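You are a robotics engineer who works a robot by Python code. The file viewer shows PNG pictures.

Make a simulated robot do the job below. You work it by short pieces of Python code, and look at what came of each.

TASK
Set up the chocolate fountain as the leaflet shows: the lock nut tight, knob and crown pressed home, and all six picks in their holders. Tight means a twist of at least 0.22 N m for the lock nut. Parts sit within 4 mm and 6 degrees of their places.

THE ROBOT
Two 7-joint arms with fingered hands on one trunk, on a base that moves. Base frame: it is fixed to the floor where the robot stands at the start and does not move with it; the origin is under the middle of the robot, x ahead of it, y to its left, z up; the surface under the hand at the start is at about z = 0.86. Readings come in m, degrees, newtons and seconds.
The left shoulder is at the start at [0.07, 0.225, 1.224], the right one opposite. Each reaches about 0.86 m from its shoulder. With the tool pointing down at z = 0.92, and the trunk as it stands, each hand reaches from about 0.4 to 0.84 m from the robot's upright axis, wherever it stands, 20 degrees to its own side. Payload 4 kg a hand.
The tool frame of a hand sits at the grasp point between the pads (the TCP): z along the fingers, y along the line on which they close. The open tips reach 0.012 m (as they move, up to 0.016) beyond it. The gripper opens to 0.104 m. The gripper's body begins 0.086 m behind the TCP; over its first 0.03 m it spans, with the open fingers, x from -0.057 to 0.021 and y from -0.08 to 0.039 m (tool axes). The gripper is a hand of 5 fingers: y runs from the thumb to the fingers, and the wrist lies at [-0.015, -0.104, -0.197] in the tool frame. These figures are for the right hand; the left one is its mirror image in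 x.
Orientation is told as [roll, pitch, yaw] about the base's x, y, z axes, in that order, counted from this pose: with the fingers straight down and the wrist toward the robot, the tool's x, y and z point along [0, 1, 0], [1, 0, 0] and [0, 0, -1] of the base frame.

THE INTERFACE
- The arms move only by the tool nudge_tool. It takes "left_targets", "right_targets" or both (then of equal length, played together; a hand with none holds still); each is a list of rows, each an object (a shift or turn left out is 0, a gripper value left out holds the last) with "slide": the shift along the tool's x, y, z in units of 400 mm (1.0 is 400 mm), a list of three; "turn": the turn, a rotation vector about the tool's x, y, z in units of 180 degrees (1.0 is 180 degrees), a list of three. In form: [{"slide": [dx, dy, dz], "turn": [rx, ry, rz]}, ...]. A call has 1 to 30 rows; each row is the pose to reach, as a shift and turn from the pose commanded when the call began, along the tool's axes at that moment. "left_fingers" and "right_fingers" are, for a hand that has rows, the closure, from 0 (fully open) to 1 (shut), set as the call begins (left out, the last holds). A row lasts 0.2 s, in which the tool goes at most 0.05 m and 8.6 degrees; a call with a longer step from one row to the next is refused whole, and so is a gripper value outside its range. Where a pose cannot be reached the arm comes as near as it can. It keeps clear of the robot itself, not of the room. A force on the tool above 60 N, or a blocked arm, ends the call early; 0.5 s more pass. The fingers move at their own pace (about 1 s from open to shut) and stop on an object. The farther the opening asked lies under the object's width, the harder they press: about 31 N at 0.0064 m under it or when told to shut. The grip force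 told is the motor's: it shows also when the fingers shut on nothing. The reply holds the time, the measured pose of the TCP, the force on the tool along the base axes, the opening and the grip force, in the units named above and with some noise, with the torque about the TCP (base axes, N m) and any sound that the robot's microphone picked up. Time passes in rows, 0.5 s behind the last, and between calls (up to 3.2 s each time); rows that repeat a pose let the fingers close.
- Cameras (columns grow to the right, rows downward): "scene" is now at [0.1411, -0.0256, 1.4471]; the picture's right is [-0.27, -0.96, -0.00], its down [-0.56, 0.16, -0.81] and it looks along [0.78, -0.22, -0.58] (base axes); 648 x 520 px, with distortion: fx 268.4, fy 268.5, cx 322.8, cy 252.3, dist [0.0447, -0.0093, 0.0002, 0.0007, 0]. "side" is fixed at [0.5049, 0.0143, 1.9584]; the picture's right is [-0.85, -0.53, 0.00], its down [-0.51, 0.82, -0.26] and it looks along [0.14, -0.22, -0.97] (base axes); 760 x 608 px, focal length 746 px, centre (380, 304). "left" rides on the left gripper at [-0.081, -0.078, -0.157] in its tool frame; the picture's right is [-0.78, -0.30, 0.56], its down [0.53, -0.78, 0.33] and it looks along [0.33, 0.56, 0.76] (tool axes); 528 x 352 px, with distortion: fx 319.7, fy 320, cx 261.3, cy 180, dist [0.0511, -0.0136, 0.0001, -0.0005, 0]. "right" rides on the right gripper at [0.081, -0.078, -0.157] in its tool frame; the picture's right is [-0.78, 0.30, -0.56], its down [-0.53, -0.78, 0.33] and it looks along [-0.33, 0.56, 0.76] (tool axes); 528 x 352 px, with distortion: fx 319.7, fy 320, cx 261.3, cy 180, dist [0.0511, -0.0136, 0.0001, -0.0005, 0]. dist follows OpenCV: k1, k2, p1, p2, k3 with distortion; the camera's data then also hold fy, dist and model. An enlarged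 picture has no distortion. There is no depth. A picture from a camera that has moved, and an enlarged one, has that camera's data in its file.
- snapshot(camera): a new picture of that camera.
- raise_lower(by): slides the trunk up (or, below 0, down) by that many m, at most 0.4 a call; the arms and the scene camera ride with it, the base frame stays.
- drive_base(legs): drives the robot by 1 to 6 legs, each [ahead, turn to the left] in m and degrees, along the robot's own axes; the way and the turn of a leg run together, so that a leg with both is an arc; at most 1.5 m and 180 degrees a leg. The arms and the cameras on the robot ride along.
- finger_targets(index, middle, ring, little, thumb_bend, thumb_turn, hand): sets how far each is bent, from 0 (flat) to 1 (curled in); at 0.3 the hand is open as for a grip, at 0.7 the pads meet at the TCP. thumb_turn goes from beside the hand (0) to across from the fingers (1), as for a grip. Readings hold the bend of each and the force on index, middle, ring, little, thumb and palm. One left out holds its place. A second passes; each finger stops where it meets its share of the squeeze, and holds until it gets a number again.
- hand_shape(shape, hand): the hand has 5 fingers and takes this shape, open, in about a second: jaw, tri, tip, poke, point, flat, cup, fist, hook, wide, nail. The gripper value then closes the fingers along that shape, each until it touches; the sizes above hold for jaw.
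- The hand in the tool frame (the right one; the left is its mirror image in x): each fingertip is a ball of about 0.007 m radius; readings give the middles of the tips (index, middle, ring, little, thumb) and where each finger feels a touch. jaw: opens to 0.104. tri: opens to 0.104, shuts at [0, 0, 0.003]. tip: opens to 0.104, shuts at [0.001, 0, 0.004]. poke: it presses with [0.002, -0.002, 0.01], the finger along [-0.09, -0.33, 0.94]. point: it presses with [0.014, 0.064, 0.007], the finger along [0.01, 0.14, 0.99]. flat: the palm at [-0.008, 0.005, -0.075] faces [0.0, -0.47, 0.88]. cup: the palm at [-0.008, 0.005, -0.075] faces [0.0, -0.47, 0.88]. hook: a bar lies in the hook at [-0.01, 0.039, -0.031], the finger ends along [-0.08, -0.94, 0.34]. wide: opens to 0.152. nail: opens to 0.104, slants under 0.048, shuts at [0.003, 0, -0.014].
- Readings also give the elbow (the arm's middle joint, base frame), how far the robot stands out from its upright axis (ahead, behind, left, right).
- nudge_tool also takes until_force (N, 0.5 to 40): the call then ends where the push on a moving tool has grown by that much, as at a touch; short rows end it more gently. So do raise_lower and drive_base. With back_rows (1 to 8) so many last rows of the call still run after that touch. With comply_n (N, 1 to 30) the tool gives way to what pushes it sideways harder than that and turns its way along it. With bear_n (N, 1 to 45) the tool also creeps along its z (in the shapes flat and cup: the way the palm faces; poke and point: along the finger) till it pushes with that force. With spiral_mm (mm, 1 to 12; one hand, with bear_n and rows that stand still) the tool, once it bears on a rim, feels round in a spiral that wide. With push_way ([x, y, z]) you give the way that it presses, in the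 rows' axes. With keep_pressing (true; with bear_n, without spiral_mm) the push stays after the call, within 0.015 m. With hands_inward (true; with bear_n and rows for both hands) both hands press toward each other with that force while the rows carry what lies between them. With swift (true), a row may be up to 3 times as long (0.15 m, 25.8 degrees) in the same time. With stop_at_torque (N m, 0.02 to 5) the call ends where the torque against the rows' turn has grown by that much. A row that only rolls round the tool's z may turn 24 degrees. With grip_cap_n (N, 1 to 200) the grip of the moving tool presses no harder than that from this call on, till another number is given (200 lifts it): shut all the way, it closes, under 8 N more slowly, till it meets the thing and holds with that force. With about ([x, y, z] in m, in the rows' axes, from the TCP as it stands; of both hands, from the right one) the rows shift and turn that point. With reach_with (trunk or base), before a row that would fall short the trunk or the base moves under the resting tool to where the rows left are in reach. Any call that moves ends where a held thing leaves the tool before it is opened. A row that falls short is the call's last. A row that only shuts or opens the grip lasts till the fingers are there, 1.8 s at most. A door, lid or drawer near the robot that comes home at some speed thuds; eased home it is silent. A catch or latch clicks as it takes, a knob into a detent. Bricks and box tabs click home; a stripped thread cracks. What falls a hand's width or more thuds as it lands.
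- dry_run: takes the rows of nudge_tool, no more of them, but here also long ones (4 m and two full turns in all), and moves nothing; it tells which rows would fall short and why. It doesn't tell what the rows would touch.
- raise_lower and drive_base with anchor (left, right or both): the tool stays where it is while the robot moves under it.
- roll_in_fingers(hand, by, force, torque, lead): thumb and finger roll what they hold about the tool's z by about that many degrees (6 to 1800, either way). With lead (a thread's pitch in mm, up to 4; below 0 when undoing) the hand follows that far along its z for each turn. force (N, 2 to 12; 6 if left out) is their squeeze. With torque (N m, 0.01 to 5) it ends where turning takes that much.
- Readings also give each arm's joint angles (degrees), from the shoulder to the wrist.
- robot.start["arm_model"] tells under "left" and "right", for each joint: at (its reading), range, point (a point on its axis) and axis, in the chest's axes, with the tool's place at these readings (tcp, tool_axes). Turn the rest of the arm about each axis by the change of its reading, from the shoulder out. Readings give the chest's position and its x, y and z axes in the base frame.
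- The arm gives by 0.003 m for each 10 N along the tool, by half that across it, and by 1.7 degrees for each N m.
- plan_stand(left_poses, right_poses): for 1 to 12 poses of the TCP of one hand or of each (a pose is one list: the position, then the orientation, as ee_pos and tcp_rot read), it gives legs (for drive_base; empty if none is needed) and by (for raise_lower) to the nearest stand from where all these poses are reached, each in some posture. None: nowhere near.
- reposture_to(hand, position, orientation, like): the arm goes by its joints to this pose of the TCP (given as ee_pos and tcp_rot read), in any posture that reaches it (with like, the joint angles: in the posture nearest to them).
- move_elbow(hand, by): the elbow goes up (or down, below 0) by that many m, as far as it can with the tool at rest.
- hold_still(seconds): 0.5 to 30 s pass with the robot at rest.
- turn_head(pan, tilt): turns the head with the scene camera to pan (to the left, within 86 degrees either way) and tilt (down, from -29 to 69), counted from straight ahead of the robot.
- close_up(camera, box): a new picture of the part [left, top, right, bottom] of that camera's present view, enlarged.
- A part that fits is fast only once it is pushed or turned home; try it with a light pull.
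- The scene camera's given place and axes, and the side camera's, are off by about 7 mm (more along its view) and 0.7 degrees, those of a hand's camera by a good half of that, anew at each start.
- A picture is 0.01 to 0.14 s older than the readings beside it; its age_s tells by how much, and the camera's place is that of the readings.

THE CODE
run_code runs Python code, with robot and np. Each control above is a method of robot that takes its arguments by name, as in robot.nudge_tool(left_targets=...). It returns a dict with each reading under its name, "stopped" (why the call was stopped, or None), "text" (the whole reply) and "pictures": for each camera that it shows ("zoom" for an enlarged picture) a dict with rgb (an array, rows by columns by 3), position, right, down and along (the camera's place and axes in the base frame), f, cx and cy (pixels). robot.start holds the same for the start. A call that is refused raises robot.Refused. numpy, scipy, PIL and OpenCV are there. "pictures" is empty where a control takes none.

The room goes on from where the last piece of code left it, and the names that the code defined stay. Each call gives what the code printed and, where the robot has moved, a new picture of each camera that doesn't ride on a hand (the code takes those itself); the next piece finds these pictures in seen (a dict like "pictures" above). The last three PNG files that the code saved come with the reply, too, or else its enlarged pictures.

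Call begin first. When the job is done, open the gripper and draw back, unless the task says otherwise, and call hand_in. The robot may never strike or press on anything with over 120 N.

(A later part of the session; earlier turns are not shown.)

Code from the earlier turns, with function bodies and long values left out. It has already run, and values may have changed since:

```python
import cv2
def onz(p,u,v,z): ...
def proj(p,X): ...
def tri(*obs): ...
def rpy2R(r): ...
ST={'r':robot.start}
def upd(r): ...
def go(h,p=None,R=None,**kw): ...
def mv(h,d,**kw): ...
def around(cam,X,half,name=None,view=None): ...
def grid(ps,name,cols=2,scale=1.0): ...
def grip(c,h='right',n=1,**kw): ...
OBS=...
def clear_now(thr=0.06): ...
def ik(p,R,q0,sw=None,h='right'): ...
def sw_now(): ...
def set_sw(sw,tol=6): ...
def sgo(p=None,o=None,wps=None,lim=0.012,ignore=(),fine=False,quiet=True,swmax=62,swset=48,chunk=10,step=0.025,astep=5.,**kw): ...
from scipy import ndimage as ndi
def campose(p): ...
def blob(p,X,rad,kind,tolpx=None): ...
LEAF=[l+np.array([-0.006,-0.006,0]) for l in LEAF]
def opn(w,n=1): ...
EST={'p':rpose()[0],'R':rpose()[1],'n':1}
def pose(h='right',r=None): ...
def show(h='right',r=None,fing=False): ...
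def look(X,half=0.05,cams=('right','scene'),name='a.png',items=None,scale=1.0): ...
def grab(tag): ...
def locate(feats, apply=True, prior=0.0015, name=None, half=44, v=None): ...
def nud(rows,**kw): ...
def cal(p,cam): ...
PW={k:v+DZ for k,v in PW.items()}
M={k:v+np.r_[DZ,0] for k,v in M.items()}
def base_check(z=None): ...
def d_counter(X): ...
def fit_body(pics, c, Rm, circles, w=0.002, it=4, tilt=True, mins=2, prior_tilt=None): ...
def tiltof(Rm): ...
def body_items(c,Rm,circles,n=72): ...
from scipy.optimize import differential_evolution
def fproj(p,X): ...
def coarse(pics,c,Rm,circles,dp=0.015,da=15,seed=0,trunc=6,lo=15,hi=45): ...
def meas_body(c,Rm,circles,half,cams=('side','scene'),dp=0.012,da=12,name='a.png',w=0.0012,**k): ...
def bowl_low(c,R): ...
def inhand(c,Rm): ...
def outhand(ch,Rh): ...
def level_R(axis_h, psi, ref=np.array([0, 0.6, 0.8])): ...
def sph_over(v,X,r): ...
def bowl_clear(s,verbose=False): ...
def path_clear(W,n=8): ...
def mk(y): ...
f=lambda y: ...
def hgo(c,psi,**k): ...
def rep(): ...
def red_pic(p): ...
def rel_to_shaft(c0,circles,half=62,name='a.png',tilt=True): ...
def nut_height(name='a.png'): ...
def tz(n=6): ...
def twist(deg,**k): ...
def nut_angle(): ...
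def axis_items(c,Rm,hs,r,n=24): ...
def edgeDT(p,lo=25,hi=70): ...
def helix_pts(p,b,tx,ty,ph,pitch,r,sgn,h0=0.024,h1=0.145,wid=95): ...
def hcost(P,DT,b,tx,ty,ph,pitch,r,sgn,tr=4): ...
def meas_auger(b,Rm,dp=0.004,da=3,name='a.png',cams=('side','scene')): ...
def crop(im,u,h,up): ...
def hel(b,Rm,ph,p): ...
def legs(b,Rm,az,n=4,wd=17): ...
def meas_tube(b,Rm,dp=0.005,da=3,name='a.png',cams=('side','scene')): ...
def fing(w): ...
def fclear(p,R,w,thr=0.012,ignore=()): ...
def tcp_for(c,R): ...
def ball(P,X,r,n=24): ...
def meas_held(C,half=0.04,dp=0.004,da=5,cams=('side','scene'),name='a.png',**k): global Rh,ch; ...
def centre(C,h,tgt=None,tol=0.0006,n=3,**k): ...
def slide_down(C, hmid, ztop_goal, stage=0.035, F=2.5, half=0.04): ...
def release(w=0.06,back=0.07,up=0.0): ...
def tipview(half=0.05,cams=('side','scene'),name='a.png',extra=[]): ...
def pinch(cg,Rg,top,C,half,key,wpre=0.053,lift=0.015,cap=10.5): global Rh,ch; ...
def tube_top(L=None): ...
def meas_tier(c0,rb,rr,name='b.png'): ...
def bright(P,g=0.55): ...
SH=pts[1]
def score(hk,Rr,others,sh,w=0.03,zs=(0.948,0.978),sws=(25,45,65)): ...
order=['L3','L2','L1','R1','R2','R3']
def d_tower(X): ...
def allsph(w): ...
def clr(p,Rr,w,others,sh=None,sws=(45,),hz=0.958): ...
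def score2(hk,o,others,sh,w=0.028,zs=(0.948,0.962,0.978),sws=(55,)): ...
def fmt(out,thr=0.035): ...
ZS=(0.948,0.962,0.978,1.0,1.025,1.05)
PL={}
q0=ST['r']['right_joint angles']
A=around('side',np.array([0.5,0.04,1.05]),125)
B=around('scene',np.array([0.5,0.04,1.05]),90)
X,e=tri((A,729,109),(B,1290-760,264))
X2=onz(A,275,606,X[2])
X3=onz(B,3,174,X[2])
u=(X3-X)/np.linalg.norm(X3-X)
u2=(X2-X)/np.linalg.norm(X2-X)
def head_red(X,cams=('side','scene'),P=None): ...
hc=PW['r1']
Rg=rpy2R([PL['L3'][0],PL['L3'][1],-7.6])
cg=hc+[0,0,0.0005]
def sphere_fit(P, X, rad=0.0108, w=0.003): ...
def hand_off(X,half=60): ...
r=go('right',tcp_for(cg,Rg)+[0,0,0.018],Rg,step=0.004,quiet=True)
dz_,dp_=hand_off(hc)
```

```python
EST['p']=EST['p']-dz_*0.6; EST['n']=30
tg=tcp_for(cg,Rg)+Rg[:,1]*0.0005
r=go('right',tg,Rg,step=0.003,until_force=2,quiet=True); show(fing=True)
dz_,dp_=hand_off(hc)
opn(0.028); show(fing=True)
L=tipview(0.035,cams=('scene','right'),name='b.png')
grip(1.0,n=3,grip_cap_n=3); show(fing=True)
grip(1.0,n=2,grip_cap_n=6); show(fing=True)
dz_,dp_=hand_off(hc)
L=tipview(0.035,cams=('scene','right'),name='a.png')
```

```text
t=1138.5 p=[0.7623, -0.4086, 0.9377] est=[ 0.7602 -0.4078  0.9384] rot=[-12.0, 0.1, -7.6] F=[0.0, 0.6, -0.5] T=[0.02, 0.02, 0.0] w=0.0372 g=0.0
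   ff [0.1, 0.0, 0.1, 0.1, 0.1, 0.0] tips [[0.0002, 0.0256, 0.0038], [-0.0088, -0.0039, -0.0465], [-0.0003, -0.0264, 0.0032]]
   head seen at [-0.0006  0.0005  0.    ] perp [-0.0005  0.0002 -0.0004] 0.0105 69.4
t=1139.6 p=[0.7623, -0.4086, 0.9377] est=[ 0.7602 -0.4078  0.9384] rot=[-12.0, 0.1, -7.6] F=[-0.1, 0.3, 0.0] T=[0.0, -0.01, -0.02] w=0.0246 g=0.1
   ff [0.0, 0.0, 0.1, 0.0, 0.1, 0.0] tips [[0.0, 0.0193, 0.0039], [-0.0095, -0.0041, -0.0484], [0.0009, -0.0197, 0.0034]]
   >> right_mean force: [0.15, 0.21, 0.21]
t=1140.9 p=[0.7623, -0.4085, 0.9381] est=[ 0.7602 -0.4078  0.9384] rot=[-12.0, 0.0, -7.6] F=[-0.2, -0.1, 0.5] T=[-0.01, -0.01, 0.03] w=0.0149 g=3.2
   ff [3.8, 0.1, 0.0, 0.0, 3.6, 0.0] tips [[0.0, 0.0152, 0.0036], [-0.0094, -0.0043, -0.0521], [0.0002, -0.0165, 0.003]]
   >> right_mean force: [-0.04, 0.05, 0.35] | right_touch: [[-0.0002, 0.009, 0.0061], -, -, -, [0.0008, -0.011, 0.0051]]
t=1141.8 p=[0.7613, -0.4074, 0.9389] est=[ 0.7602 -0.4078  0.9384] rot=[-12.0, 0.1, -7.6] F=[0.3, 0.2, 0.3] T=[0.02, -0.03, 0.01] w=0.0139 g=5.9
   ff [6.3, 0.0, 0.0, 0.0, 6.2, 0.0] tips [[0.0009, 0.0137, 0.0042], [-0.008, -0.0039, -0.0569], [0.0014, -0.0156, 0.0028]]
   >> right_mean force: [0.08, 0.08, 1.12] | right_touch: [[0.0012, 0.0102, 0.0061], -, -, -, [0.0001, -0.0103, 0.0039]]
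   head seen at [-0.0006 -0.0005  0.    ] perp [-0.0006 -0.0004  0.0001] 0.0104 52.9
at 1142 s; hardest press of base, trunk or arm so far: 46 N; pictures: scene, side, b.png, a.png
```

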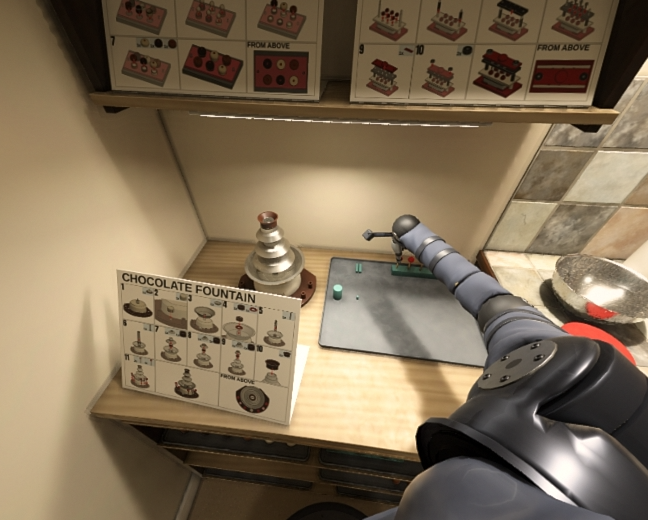

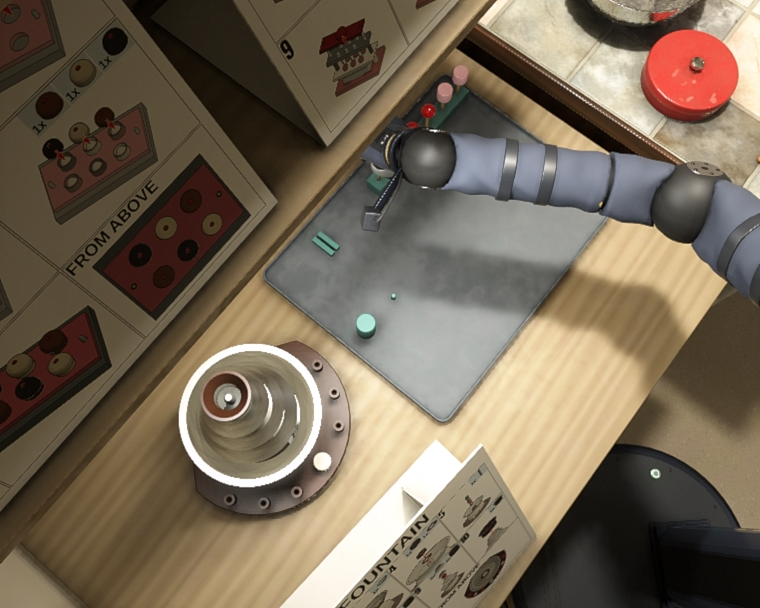

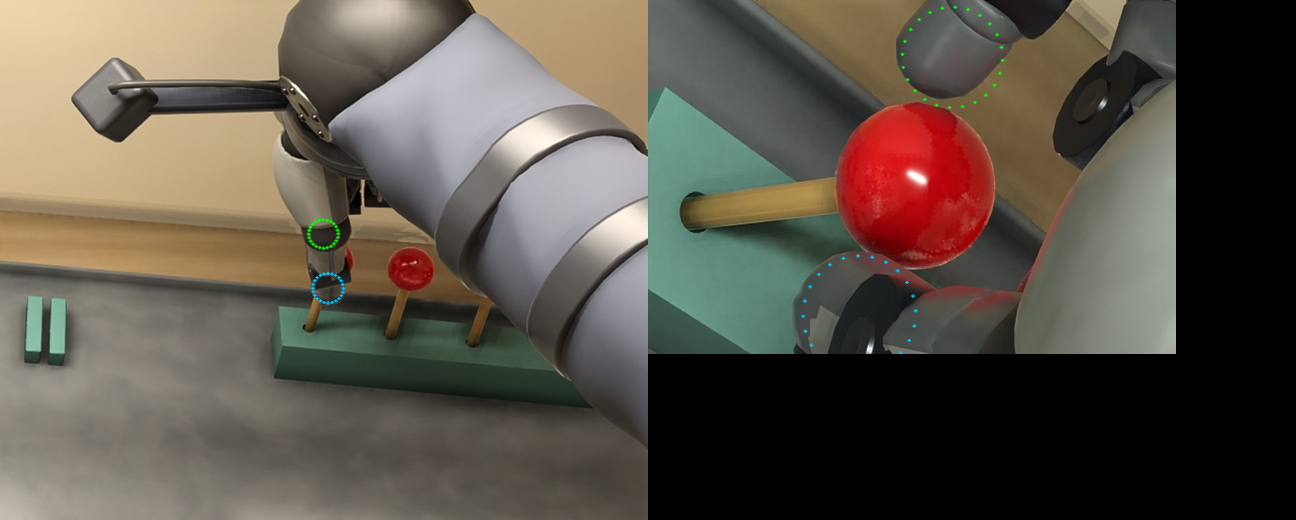

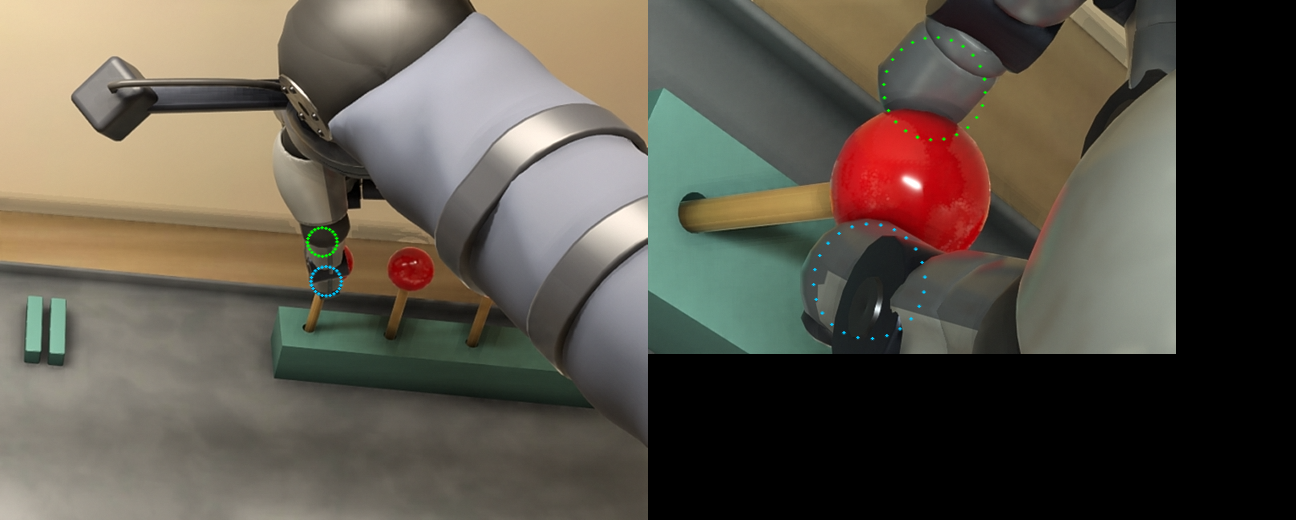

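```python
opn(0.028); r=mv('right',[-0.0005,0,-0.003],step=0.002,quiet=True); show(fing=True)
grip(1.0,n=3,grip_cap_n=3); show(fing=True)
grip(1.0,n=3,grip_cap_n=6); show(fing=True)
dz_,dp_=hand_off(hc)
L=tipview(0.035,cams=('scene','right'),name='a.png')
```

```text
t=1144.0 p=[0.7614, -0.4089, 0.936] est=[ 0.7597 -0.4078  0.9354] rot=[-12.0, 0.1, -7.6] F=[-0.7, 0.1, 0.9] T=[0.02, -0.03, 0.01] w=0.0271 g=0.0
   ff [0.1, 0.0, 0.0, 0.1, 0.1, 0.0] tips [[-0.0001, 0.0205, 0.0038], [-0.0081, -0.004, -0.0471], [-0.0002, -0.0217, 0.0039]]
t=1145.3 p=[0.7612, -0.4089, 0.9359] est=[ 0.7597 -0.4078  0.9354] rot=[-12.0, 0.1, -7.6] F=[-0.5, 0.2, 0.4] T=[0.0, 0.01, -0.03] w=0.0137 g=3.4
   ff [3.5, 0.0, 0.0, 0.0, 3.7, 0.1] tips [[0.0013, 0.0143, 0.0055], [-0.01, -0.0033, -0.0523], [0.0, -0.0175, 0.0025]]
   >> right_mean force: [0.08, -0.31, 0.04] | right_touch: [[0.0005, 0.0098, 0.0026], -, -, -, [0.0005, -0.0109, 0.0043]]
t=1146.2 p=[0.7613, -0.4089, 0.9359] est=[ 0.7597 -0.4078  0.9354] rot=[-12.0, 0.1, -7.6] F=[-0.5, 0.9, 0.4] T=[0.02, 0.02, 0.01] w=0.0142 g=6.1
   ff [6.0, 0.0, 0.0, 0.0, 6.7, 0.0] tips [[0.001, 0.0136, 0.0045], [-0.0078, -0.0035, -0.0586], [0.0, -0.0175, 0.0025]]
   >> right_mean force: [-0.36, -0.2, 0.16] | right_touch: [[-0.0012, 0.0089, 0.0035], -, -, -, [-0.0001, -0.0101, 0.003]]
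   head seen at [-0.0016 -0.0019  0.    ] perp [-0.0018 -0.0015  0.0005] 0.0103 54.5
at 1146 s; hardest press of base, trunk or arm so far: 46 N; pictures: scene, side, a.png
```

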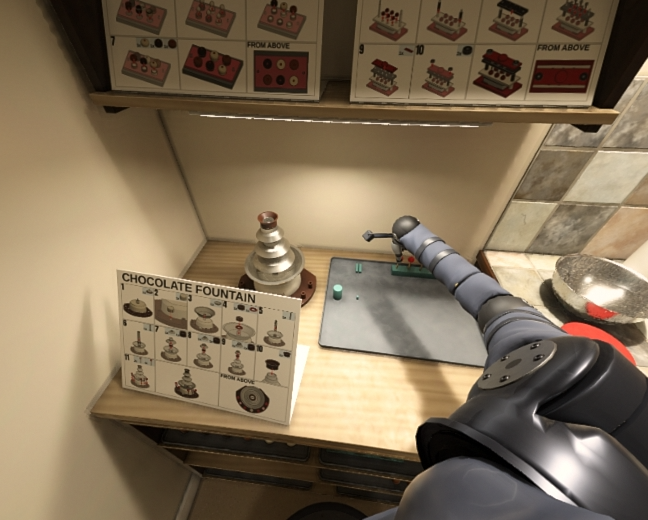

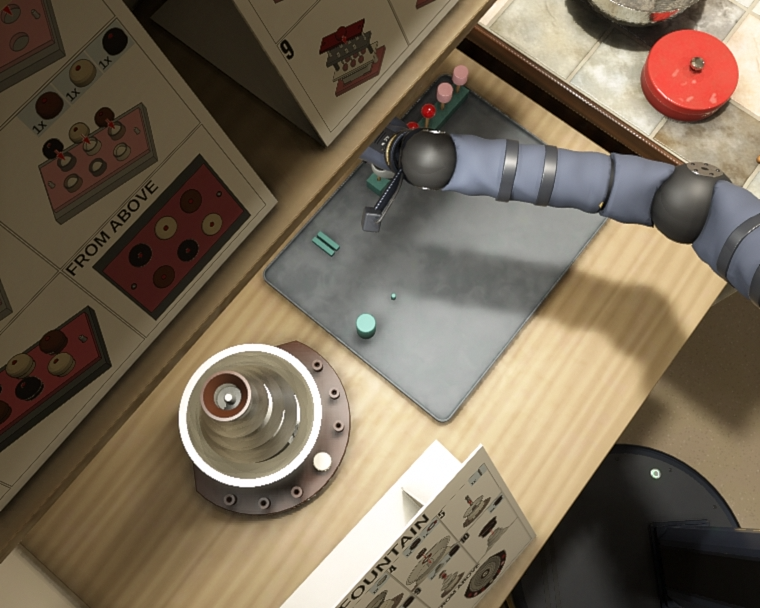

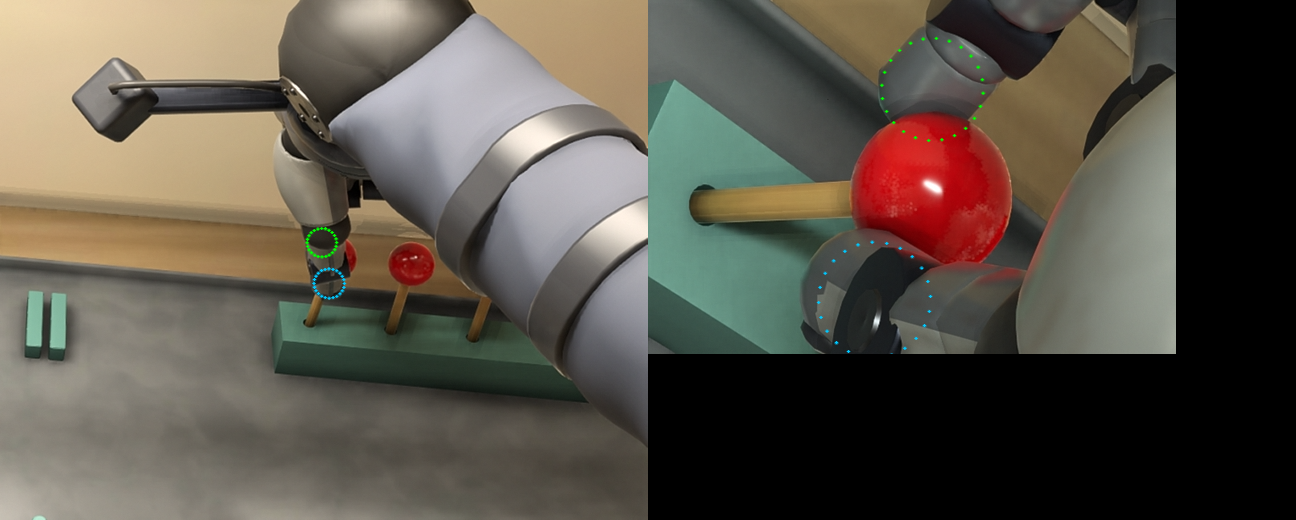

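```python
r=mv('right',[0.0006,0.0004,0.036],step=0.003,until_force=2.5); show(fing=True)
OBS.pop('p1')
p,R=pose(); X=p+R[:,2]*0.003
L={c:around(c,X-[0,0,0.028],h) for c,h in (('side',44),('scene',44),('right',110))}
grid([v['rgb'] for v in L.values()],'a.png',cols=3,scale=0.8)
```

```text
t=1149.1 p=[0.7625, -0.407, 0.963] est=[ 0.7625 -0.407   0.963 ] rot=[-12.0, 0.1, -7.6] F=[-0.4, 0.1, -0.7] T=[-0.03, 0.02, 0.02] w=0.0015 g=0.1
   >> stopped in row 13 (right hand): the held thing left the tool; the commanded pose is now the measured one
t=1149.1 p=[0.7625, -0.407, 0.963] est=[ 0.7625 -0.407   0.963 ] rot=[-12.0, 0.1, -7.6] F=[-0.4, 0.1, -0.7] T=[-0.03, 0.02, 0.02] w=0.0015 g=0.1
   ff [0.0, 0.0, 0.1, 0.1, 0.0, 0.1] tips [[0.0012, 0.0073, 0.0045], [-0.0099, -0.0041, -0.0465], [0.0, -0.0107, 0.0034]]
   >> stopped in row 13 (right hand): the held thing left the tool; the commanded pose is now the measured one
at 1151 s; hardest press of base, trunk or arm so far: 46 N; pictures: scene, side, a.png
```

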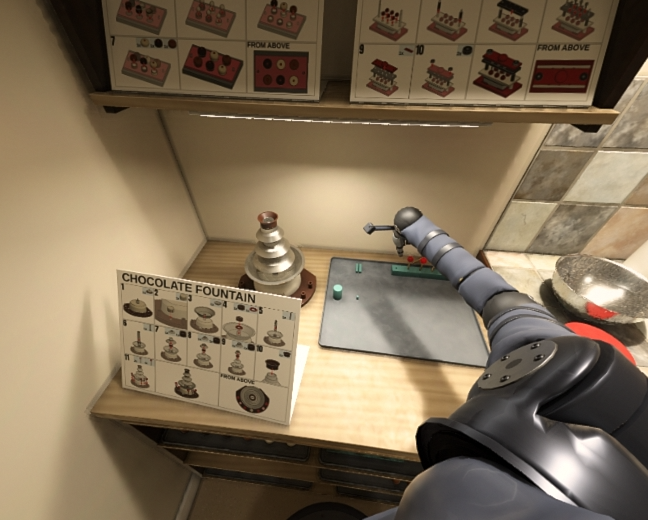

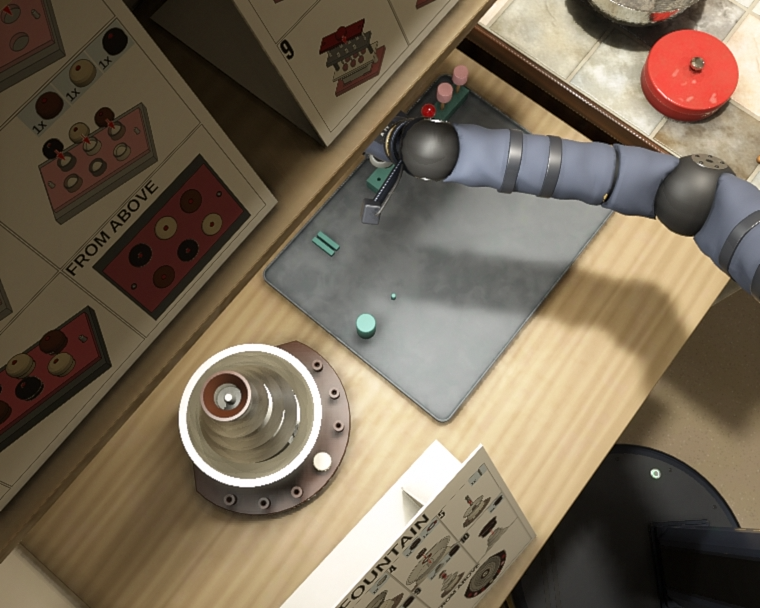

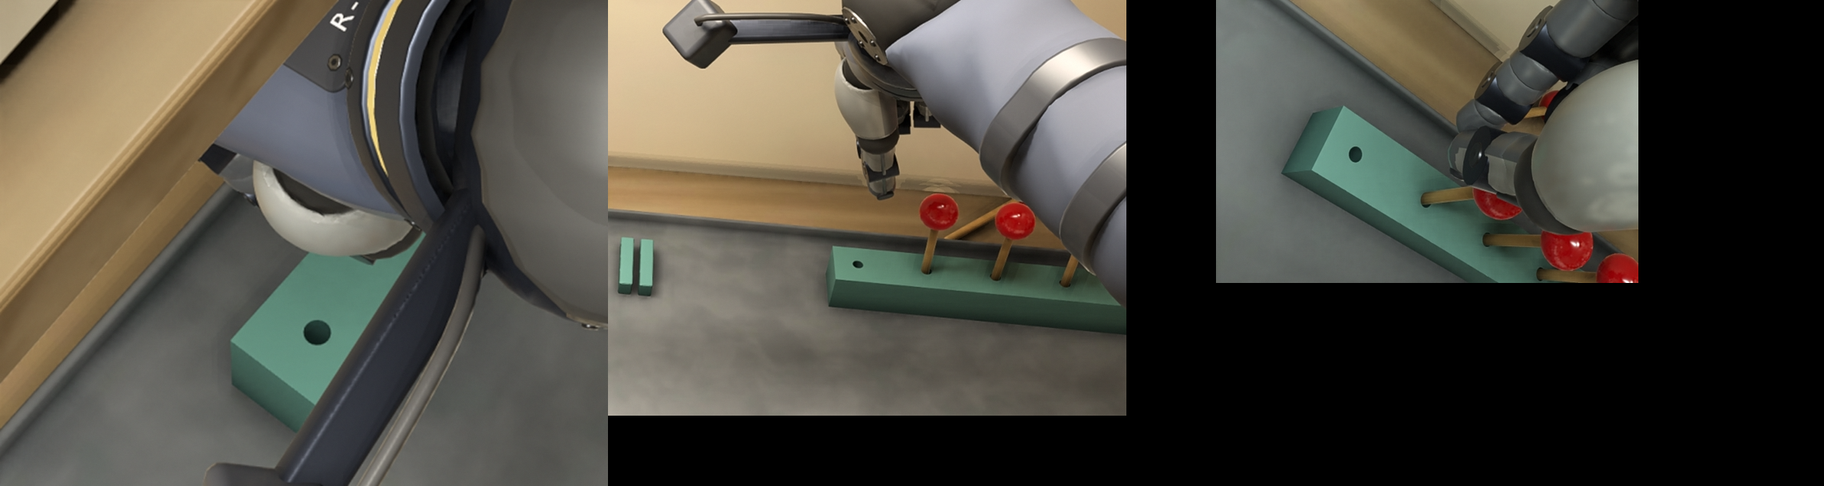

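```python
print(ST['r']['text'][-600:])
opn(0.04)
r=sgo(wps=[([0.75,-0.40,1.0],None),([0.62,-0.25,1.06],[10,0,-10])],quiet=False); print(sw_now())
X=np.array([0.81,-0.47,0.87])
L={c:around(c,X,h) for c,h in (('side',60),('scene',44))}
grid([v['rgb'] for v in L.values()],'a.png',cols=2)
```

```text
.1, -5.9, 71.5, 21.4, -66.9, 33.1]
right_elbow: [0.3735, -0.4796, 1.1579]
right joints allow a turn about the tool's z of: [80.0, -80.0]
trunk travel left (down, up): [-0.841, 0.099]
robot x, y, heading: [-0.0332, -0.1686, 34.6]
stands out: [0.569, 0.27, 0.352, 0.696]
chest position: [-0.0312, -0.17, 1.3456]
chest axes: [[0.8201, 0.5722, -0.0001], [-0.5722, 0.8201, 0.0002], [0.0002, -0.0001, 1.0]]
head pan, tilt: [-35.0, 41.9]
hardest press of base, trunk or arm so far: 46 N
stops so far: 2
stopped in row 13 (right hand): the held thing left the tool; the commanded pose is now the measured one
t=1156.2 p=[0.6192, -0.2492, 1.0587] est=[ 0.6198 -0.2498  1.0597] rot=[9.9, 0.1, -10.0] F=[-0.1, -0.7, -0.1] T=[-0.02, -0.03, 0.01] w=0.0387 g=0.1
47.02147280730267
at 1156 s; hardest press of base, trunk or arm so far: 46 N; pictures: scene, side, a.png
```

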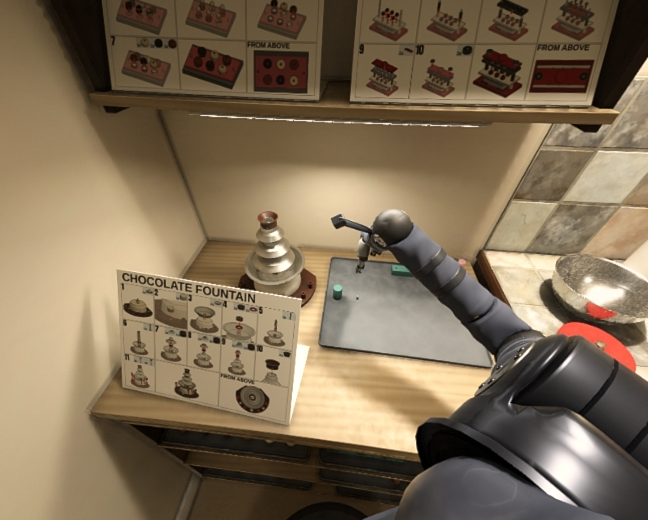

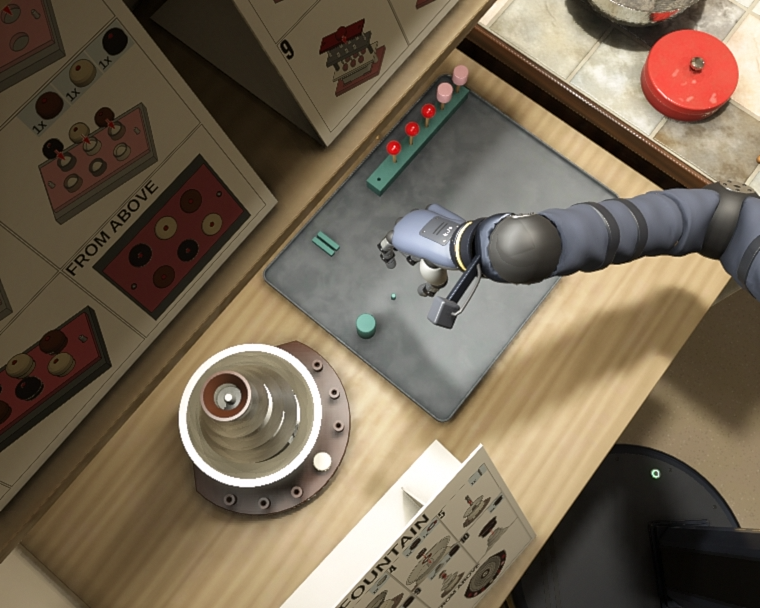

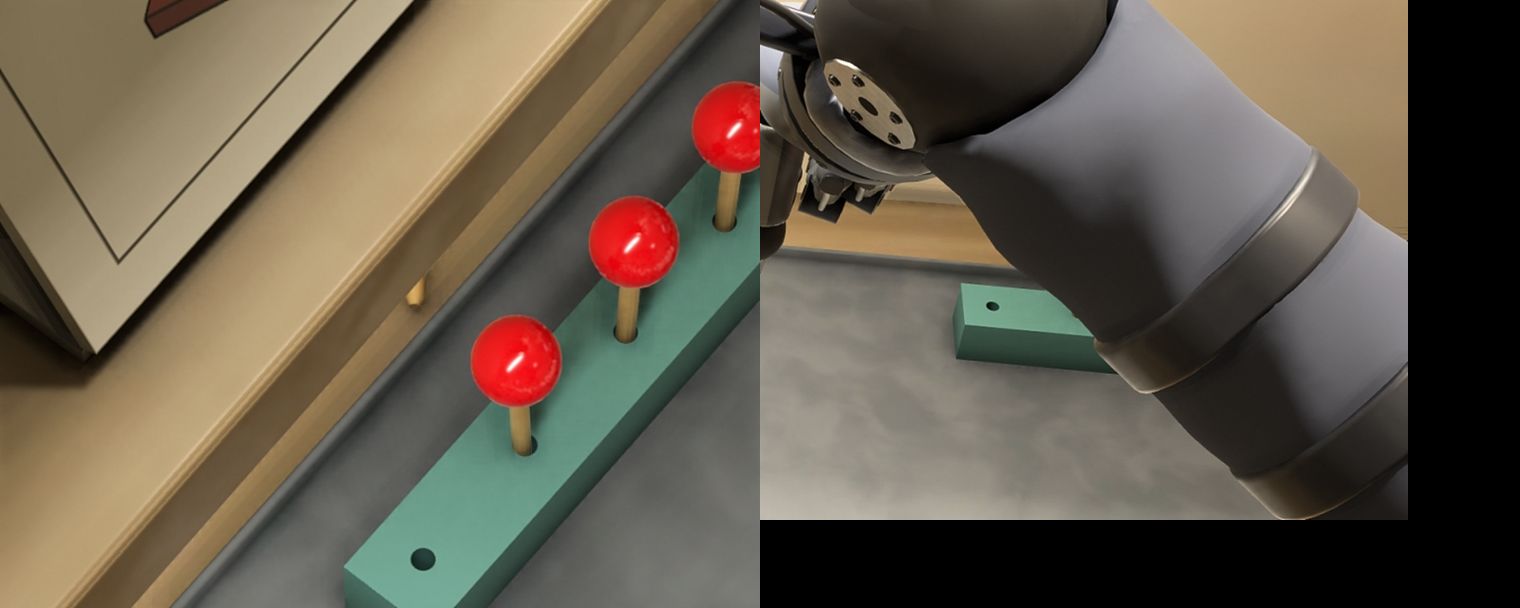

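```python
r=sgo([0.68,-0.15,1.05],[55,0,-10],quiet=False); print(sw_now())
if sw_now()>32: set_sw(25)
L={c:around(c,X,h) for c,h in (('side',60),('scene',40))}
grid([L['scene']['rgb']],'a.png',cols=1,scale=2)
```

```text
t=1159.6 p=[0.6807, -0.1515, 1.0519] est=[ 0.6801 -0.1503  1.0504] rot=[54.9, -0.1, -10.2] F=[0.4, 0.4, 1.4] T=[0.02, 0.01, 0.02] w=0.0387 g=0.1
28.88979147514214
at 1160 s; hardest press of base, trunk or arm so far: 46 N; pictures: scene, side, a.png
```

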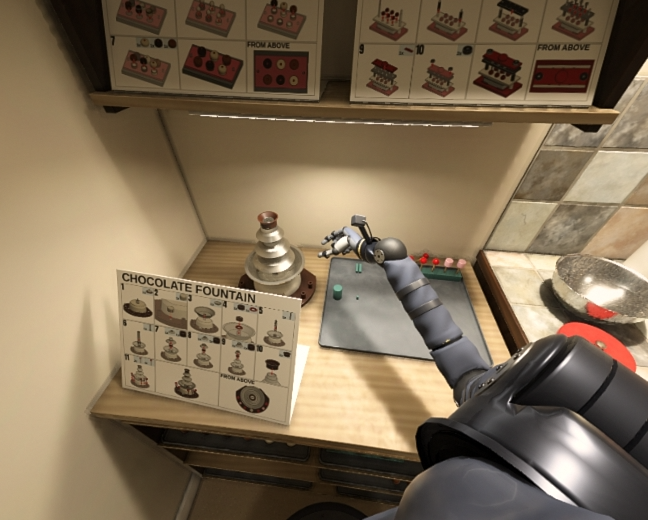

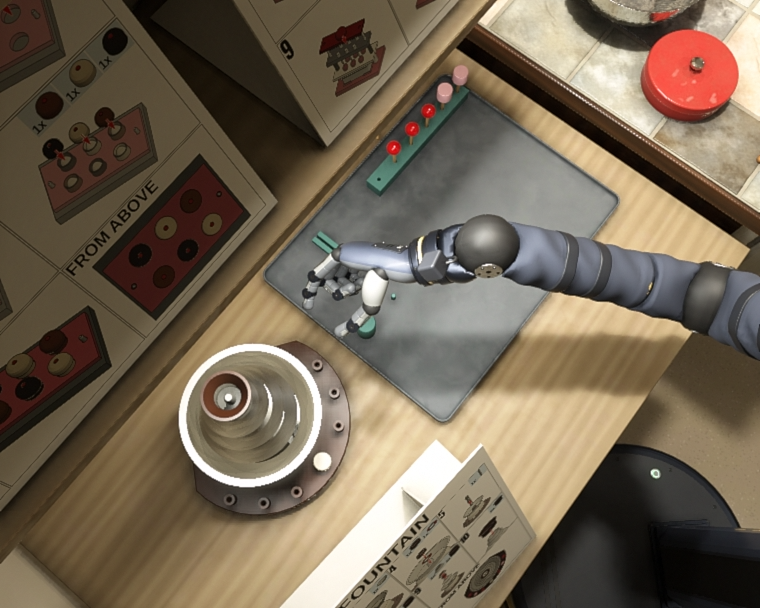

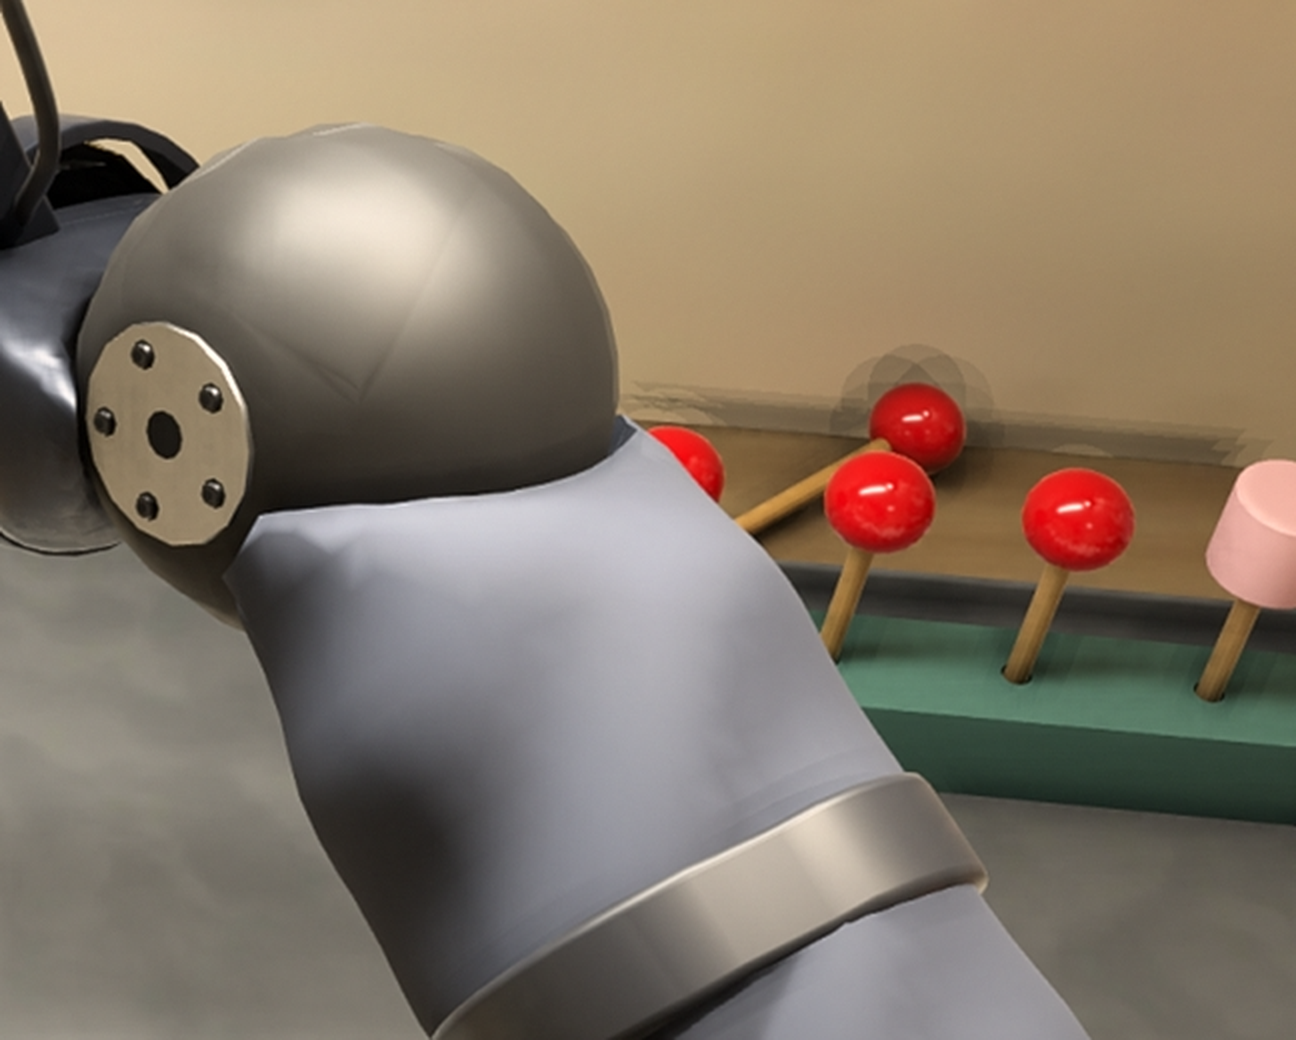

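```python
S=L['scene']
for zc in (0.860,0.862):
    H=onz(S,917/2,428/2,zc+0.0106); Tp=onz(L['side'],416,304,zc+0.0024); print(zc,H,Tp,np.linalg.norm(H-Tp))
    print('  wall',onz(S,700/2,421/2,zc),onz(S,1150/2,457/2,zc))
print('lip',onz(S,800/2,567/2,0.872),onz(S,1180/2,597/2,0.872))
print('stick',onz(S,745/2,524/2,0.864),onz(S,880/2,447/2,0.869))
Wv=around('scene',np.array([0.85,-0.3,0.87]),100); grid([Wv['rgb'],L['side']['rgb']],'a.png')
print(M if 'M' in globals() else '')
```

```text
0.86 [ 0.8395 -0.5391  0.8706] [ 0.8044 -0.4783  0.8624] 0.07065146629714085
  wall [ 0.8533 -0.4943  0.86  ] [ 0.8408 -0.5972  0.86  ]
0.862 [ 0.8373 -0.5379  0.8726] [ 0.8038 -0.4774  0.8644] 0.06965410661764806
  wall [ 0.8512 -0.4933  0.862 ] [ 0.8387 -0.5959  0.862 ]
lip [ 0.7922 -0.4986  0.872 ] [ 0.7826 -0.5811  0.872 ]
stick [ 0.8143 -0.4938  0.864 ] [ 0.8347 -0.5295  0.869 ]
{'bowl rim out': array([ 0.5284, -0.5001,  0.9006,  0.094 ]), 'bowl rim in': array([ 0.5284, -0.5001,  0.8997,  0.0848]), 'bowl floor': array([ 0.5284, -0.4999,  0.8688,  0.0624]), 'boss top': array([0.7071, 0.001 , 0.9628, 0.0103]), 'shaft top': array([0.7071, 0.001 , 0.9767, 0.0024]), 'tube out': array([ 0.6522, -0.1977,  1.054 ,  0.0191]), 't1 out': array([ 0.5256, -0.3271,  0.8962,  0.0236]), 't1 skirt': array([ 0.5255, -0.327 ,  0.8643,  0.0639]), 't2 out': array([ 0.532 , -0.2038,  0.8962,  0.0237]), 't2 skirt': array([ 0.5319, -0.2038,  0.8643,  0.0519]), 't3 in': array([ 0.7479, -0.2213,  0.8961,  0.0196]), 't3 skirt': array([ 0.7474, -0.2209,  0.867 ,  0.0398]), 'sp1': array([ 0.6953, -0.3083,  0.8915,  0.0198]), 'sp2': array([ 0.6767, -0.4467,  0.8917,  0.0199]), 'sp3': array([ 0.6668, -0.5112,  0.8974,  0.0199]), 'crown': array([ 0.689 , -0.3798,  0.8863,  0.0279]), 'nut': array([ 0.7678, -0.3491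,  0.8784,  0.0122]), 'washer': array([ 0.681 , -0.5885,  0.8689,  0.0128]), 'knob': array([ 0.6181, -0.3765,  0.8792,  0.0124])}
at 1160 s; hardest press of base, trunk or arm so far: 46 N; pictures: a.png
```

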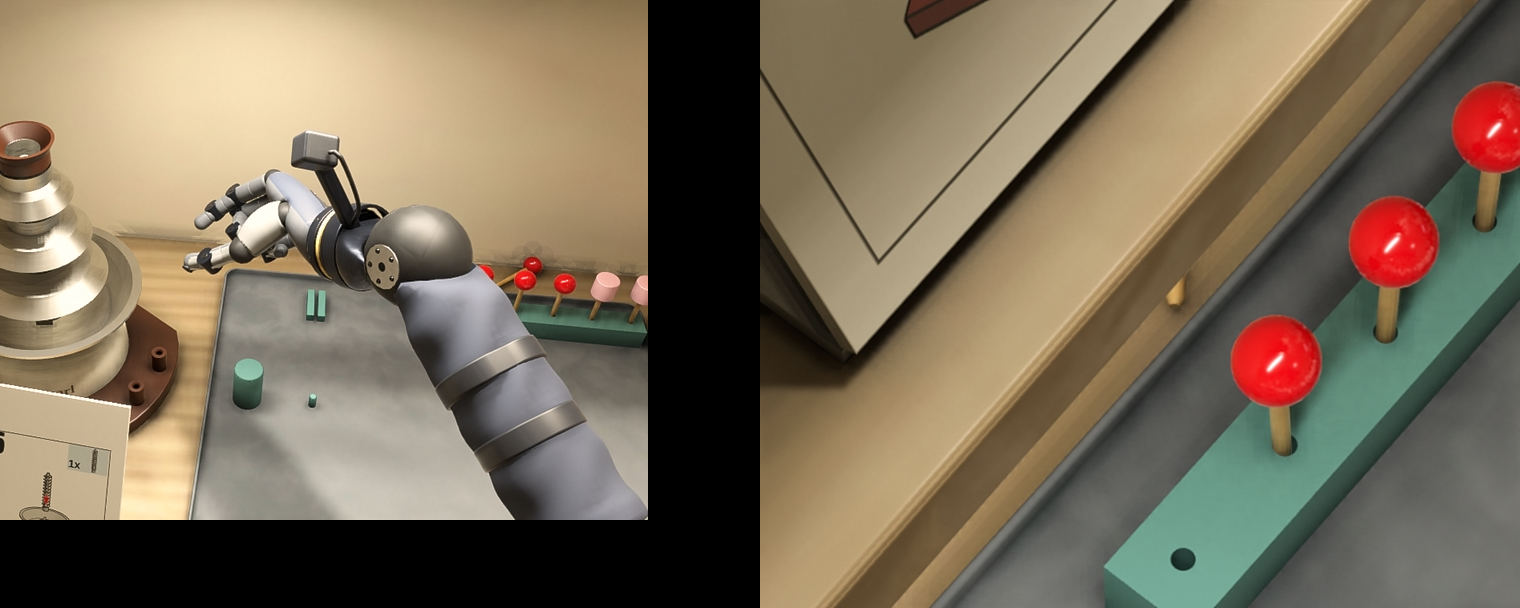

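```python
FALL=(np.array([0.8385,-0.5385,0.8715]),np.array([0.804,-0.478,0.8635]))
r=sgo([0.66,-0.25,1.04],[30,0,-10])
r=upd(robot.hand_shape(shape='tri',hand='right'))
for w in (0.04,0.03,0.02,0.012):
    opn(w,n=2); print(w,ST['r']['right_width'],ST['r']['right_fingertips'])
opn(0.03)
p,R=pose(); L=look(p-R[:,2]*0.03,half=0.06,cams=('side','scene','right'),name='a.png')
def head_side(X,z=0.9347):
    P=around('side',X,44); Y,r_,q=sphere_fit(P,X,w=0.005); o=campose(P)[0]; return o+(Y-o)*(z-o[2])/(Y[2]-o[2]),r_,q
for k in ('r2','r3','r4'): print(k,head_side(PW[k]),PW[k])
```

```text
0.04 0.0398 [[0.0089, 0.0277, 0.0041], [-0.0088, 0.0274, 0.0039], [-0.0253, -0.0064, -0.055], [-0.0362, -0.0083, -0.0626], [-0.0006, -0.0273, 0.0029]]
0.03 0.0299 [[0.009, 0.0218, 0.0043], [-0.0092, 0.0216, 0.004], [-0.025, -0.007, -0.0557], [-0.0362, -0.0083, -0.0626], [-0.0004, -0.0217, 0.0033]]
0.02 0.0195 [[0.0086, 0.0167, 0.0042], [-0.009, 0.016, 0.0036], [-0.0257, -0.0068, -0.0548], [-0.0362, -0.0083, -0.0626], [-0.0002, -0.0168, 0.0029]]
0.012 0.0116 [[0.0083, 0.0127, 0.0045], [-0.009, 0.0128, 0.0039], [-0.0257, -0.0068, -0.0548], [-0.0351, -0.0078, -0.0611], [-0.0001, -0.0138, 0.0029]]
r2 (array([ 0.7566, -0.4459,  0.9347]), np.float64(0.010736125678852643), np.float64(70.0)) [ 0.7542 -0.448   0.9345]
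r3 (array([ 0.7487, -0.4876,  0.9347]), np.float64(0.010829339613101082), np.float64(70.0)) [ 0.7489 -0.4876  0.9345]
r4 (array([ 0.7437, -0.5273,  0.9347]), np.float64(0.01052938931870662), np.float64(70.0)) [ 0.7436 -0.5272  0.9345]
at 1168 s; hardest press of base, trunk or arm so far: 46 N; pictures: scene, side, a.png
```

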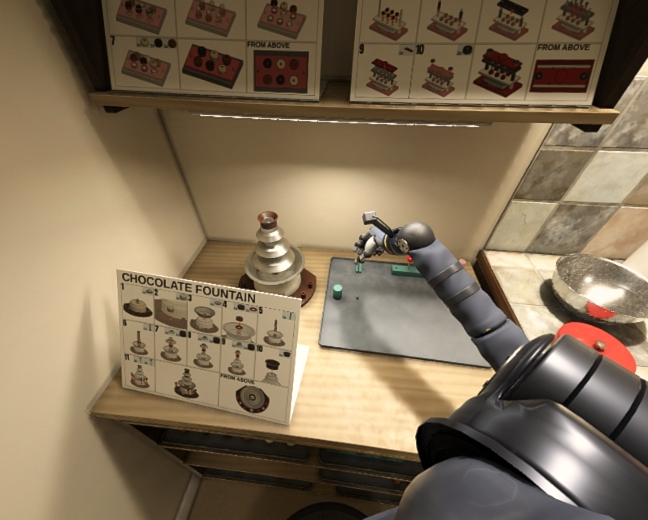

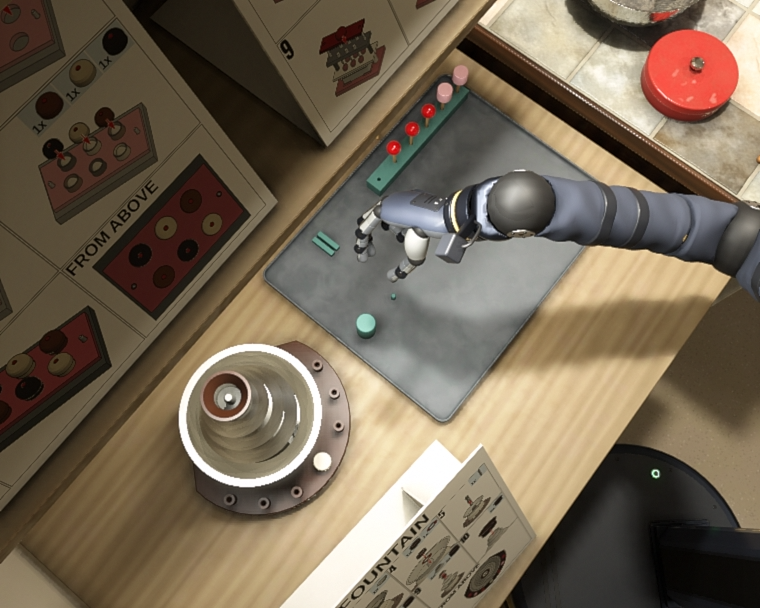

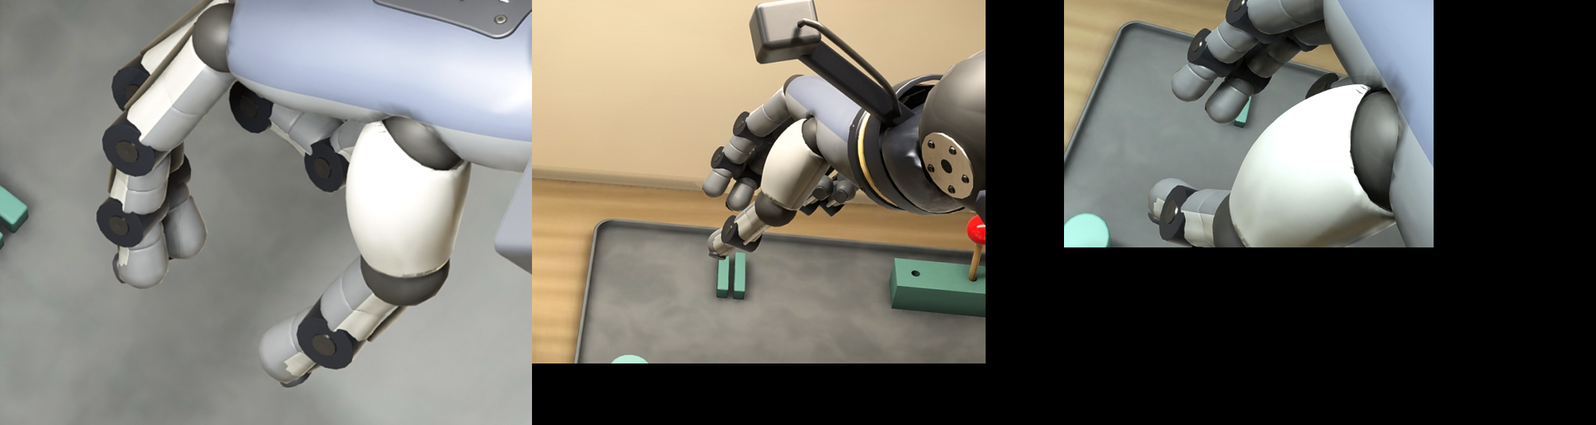

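```python
fing_tip=fing
def fing(w):
    F=fing_tip(w)
    if ST['r']['right_shape']!='tri': return F
    F.pop('mmid')
    F.update({'itip':(0.0087,w/2+0.0068,0.004,0.0075),'iDIP':(0.009,w/2+0.012,-0.0093,0.008),'iPIP':(0.010,0.043+(w-0.058)*0.25,-0.034,0.009),
      'mtip':(-0.009,w/2+0.0068,0.004,0.0075),'mDIP':(-0.0095,w/2+0.013,-0.0093,0.008),'mPIP':(-0.011,0.047+(w-0.058)*0.25,-0.035,0.009)})
    return F
ZS=(0.946,0.962,0.978,1.0,1.025,1.05)
for i,hk in enumerate(order):
    pm=6 if hk in('L2','R2') else 12
    yb=(0,110) if hk[0]=='L' else (-70,20)
    s=differential_evolution(lambda o:-score2(hk,o,order[:i],SH,w=0.025,zs=ZS,sws=(68,))[0],[(-30,30),(-pm,pm),yb],popsize=8,maxiter=25,seed=1,polish=False,tol=1e-3)
    o=s.x.round(0); PL[hk]=o; R=rpy2R(o); q,e=ik(tcp_for(np.r_[PW[hk][:2],0.95],R),R,q0,sw=65)
    print(hk,o,round(-s.fun,4),fmt(score2(hk,o,order[:i],SH,w=0.025,zs=ZS,sws=(68,))[1]),q.round(0))
```

```text
L3 [-13.   1.  27.] 0.0161 {'leaf': (0.0226, 'camera'), 'tow': (0.0098, 'rmid/bowl'), 'arm': (0.0167, 'sw68'), 'reach': (0.0101, '')} [ 65.   8. -68.  38.  27. -60.  42.]
L2 [-4. -2. 62.] 0.0081 {'leaf': (0.0074, 'camera'), 'tow': (0.0051, 'tIP/bowl'), 'L3': (0.0053, 'mDIP')} [ 56.  27. -62.  64.  51. -47.   5.]
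L1 [-6. -9. 83.] 0.0109 {'leaf': (0.0109, 'camera'), 'tow': (0.0068, 'ttip/bowl'), 'L2': (0.007, 'mDIP')} [ 47.  37. -55.  74.  71. -41. -28.]
R1 [  5.   2. -70.] 0.0142 {'leaf': (0.0316, 'wrist'), 'tow': (0.0088, 'itip/bowl'), 'arm': (0.0165, 'sw68')} [  39.    6.  -21.   68.  -18. -115.  112.]
R2 [ 30.   6. -43.] 0.0125 {'leaf': (0.0119, 'wrist'), 'plate': (0.0316, 'mtip'), 'tow': (0.0079, 'itip/bowl'), 'R1': (0.0079, 'tIP'), 'arm': (0.0119, 'sw68')} [ 34.  44. -51.  97.  12. -83. 133.]
R3 [ 29.  12. -22.] 0.0154 {'plate': (0.0298, 'mtip'), 'tow': (0.0096, 'itip/bowl'), 'R2': (0.0096, 'ttip')} [ 30.  49. -38.  88.  30. -61.  99.]
at 1168 s; hardest press of base, trunk or arm so far: 46 N; pictures: none, as the robot has not moved
```

```python
hole2=np.array([0.7541,-0.448]); hc=np.array([0.7566,-0.4459,0.9345])
Rg=rpy2R([-12,0,-7.6]); opn(0.036)
def tcp_ball(hc,R,dz=0.0015): return np.array(hc)-R[:,2]*dz-R[:,1]*0.001   # tool z of the head's centre = dz
print(fclear(tcp_ball(hc,Rg),Rg,0.036,thr=0.03,ignore=('p2',)))
r=sgo(wps=[([0.70,-0.42,1.02],[5,0,-12]),(tcp_ball(hc,Rg)+[0,0,0.03],Rg)],quiet=False); print(sw_now(),clear_now())
r=go('right',tcp_ball(hc,Rg)+[0,0,0.02],Rg,step=0.004,quiet=True); dz_,dp_=hand_off(hc)
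EST['p']=EST['p']-dz_*0.6; EST['n']=30
r=go('right',tcp_ball(hc,Rg),Rg,step=0.003,until_force=2,quiet=True); show(fing=True)
dz_,dp_=hand_off(hc)
L=tipview(0.035,cams=('scene','right'),name='a.png')
```

```text
{'p3': (0.023, 'rDIP')}
t=1173.3 p=[0.7545, -0.4467, 0.9651] est=[ 0.7554 -0.4457  0.9658] rot=[-11.9, -0.1, -7.7] F=[-0.3, 0.3, -0.8] T=[-0.03, -0.01, 0.04] w=0.0338 g=0.1
59.21430407669377 {'p2': (0.05, 'thumbmid'), 'p3': (0.056, 'ringf')}
   head seen at [0.0016 0.0003 0.    ] perp [0.0015 0.0005 0.0002] 0.0104 70.0
t=1176.7 p=[0.7551, -0.4456, 0.9366] est=[ 0.7556 -0.4455  0.936 ] rot=[-11.8, -0.2, -7.7] F=[0.7, 0.1, -0.6] T=[0.01, 0.0, -0.01] w=0.0338 g=0.1
   ff [0.0, 0.0, 0.1, 0.0, 0.0, 0.0] tips [[0.009, 0.0245, 0.0036], [-0.0091, 0.0249, 0.0034], [0.0004, -0.0265, 0.0024]]
   head seen at [ 0.0008 -0.0007  0.    ] perp [ 0.0006 -0.0002  0.0005] 0.0105 69.8
at 1177 s; hardest press of base, trunk or arm so far: 46 N; pictures: scene, side, a.png
```

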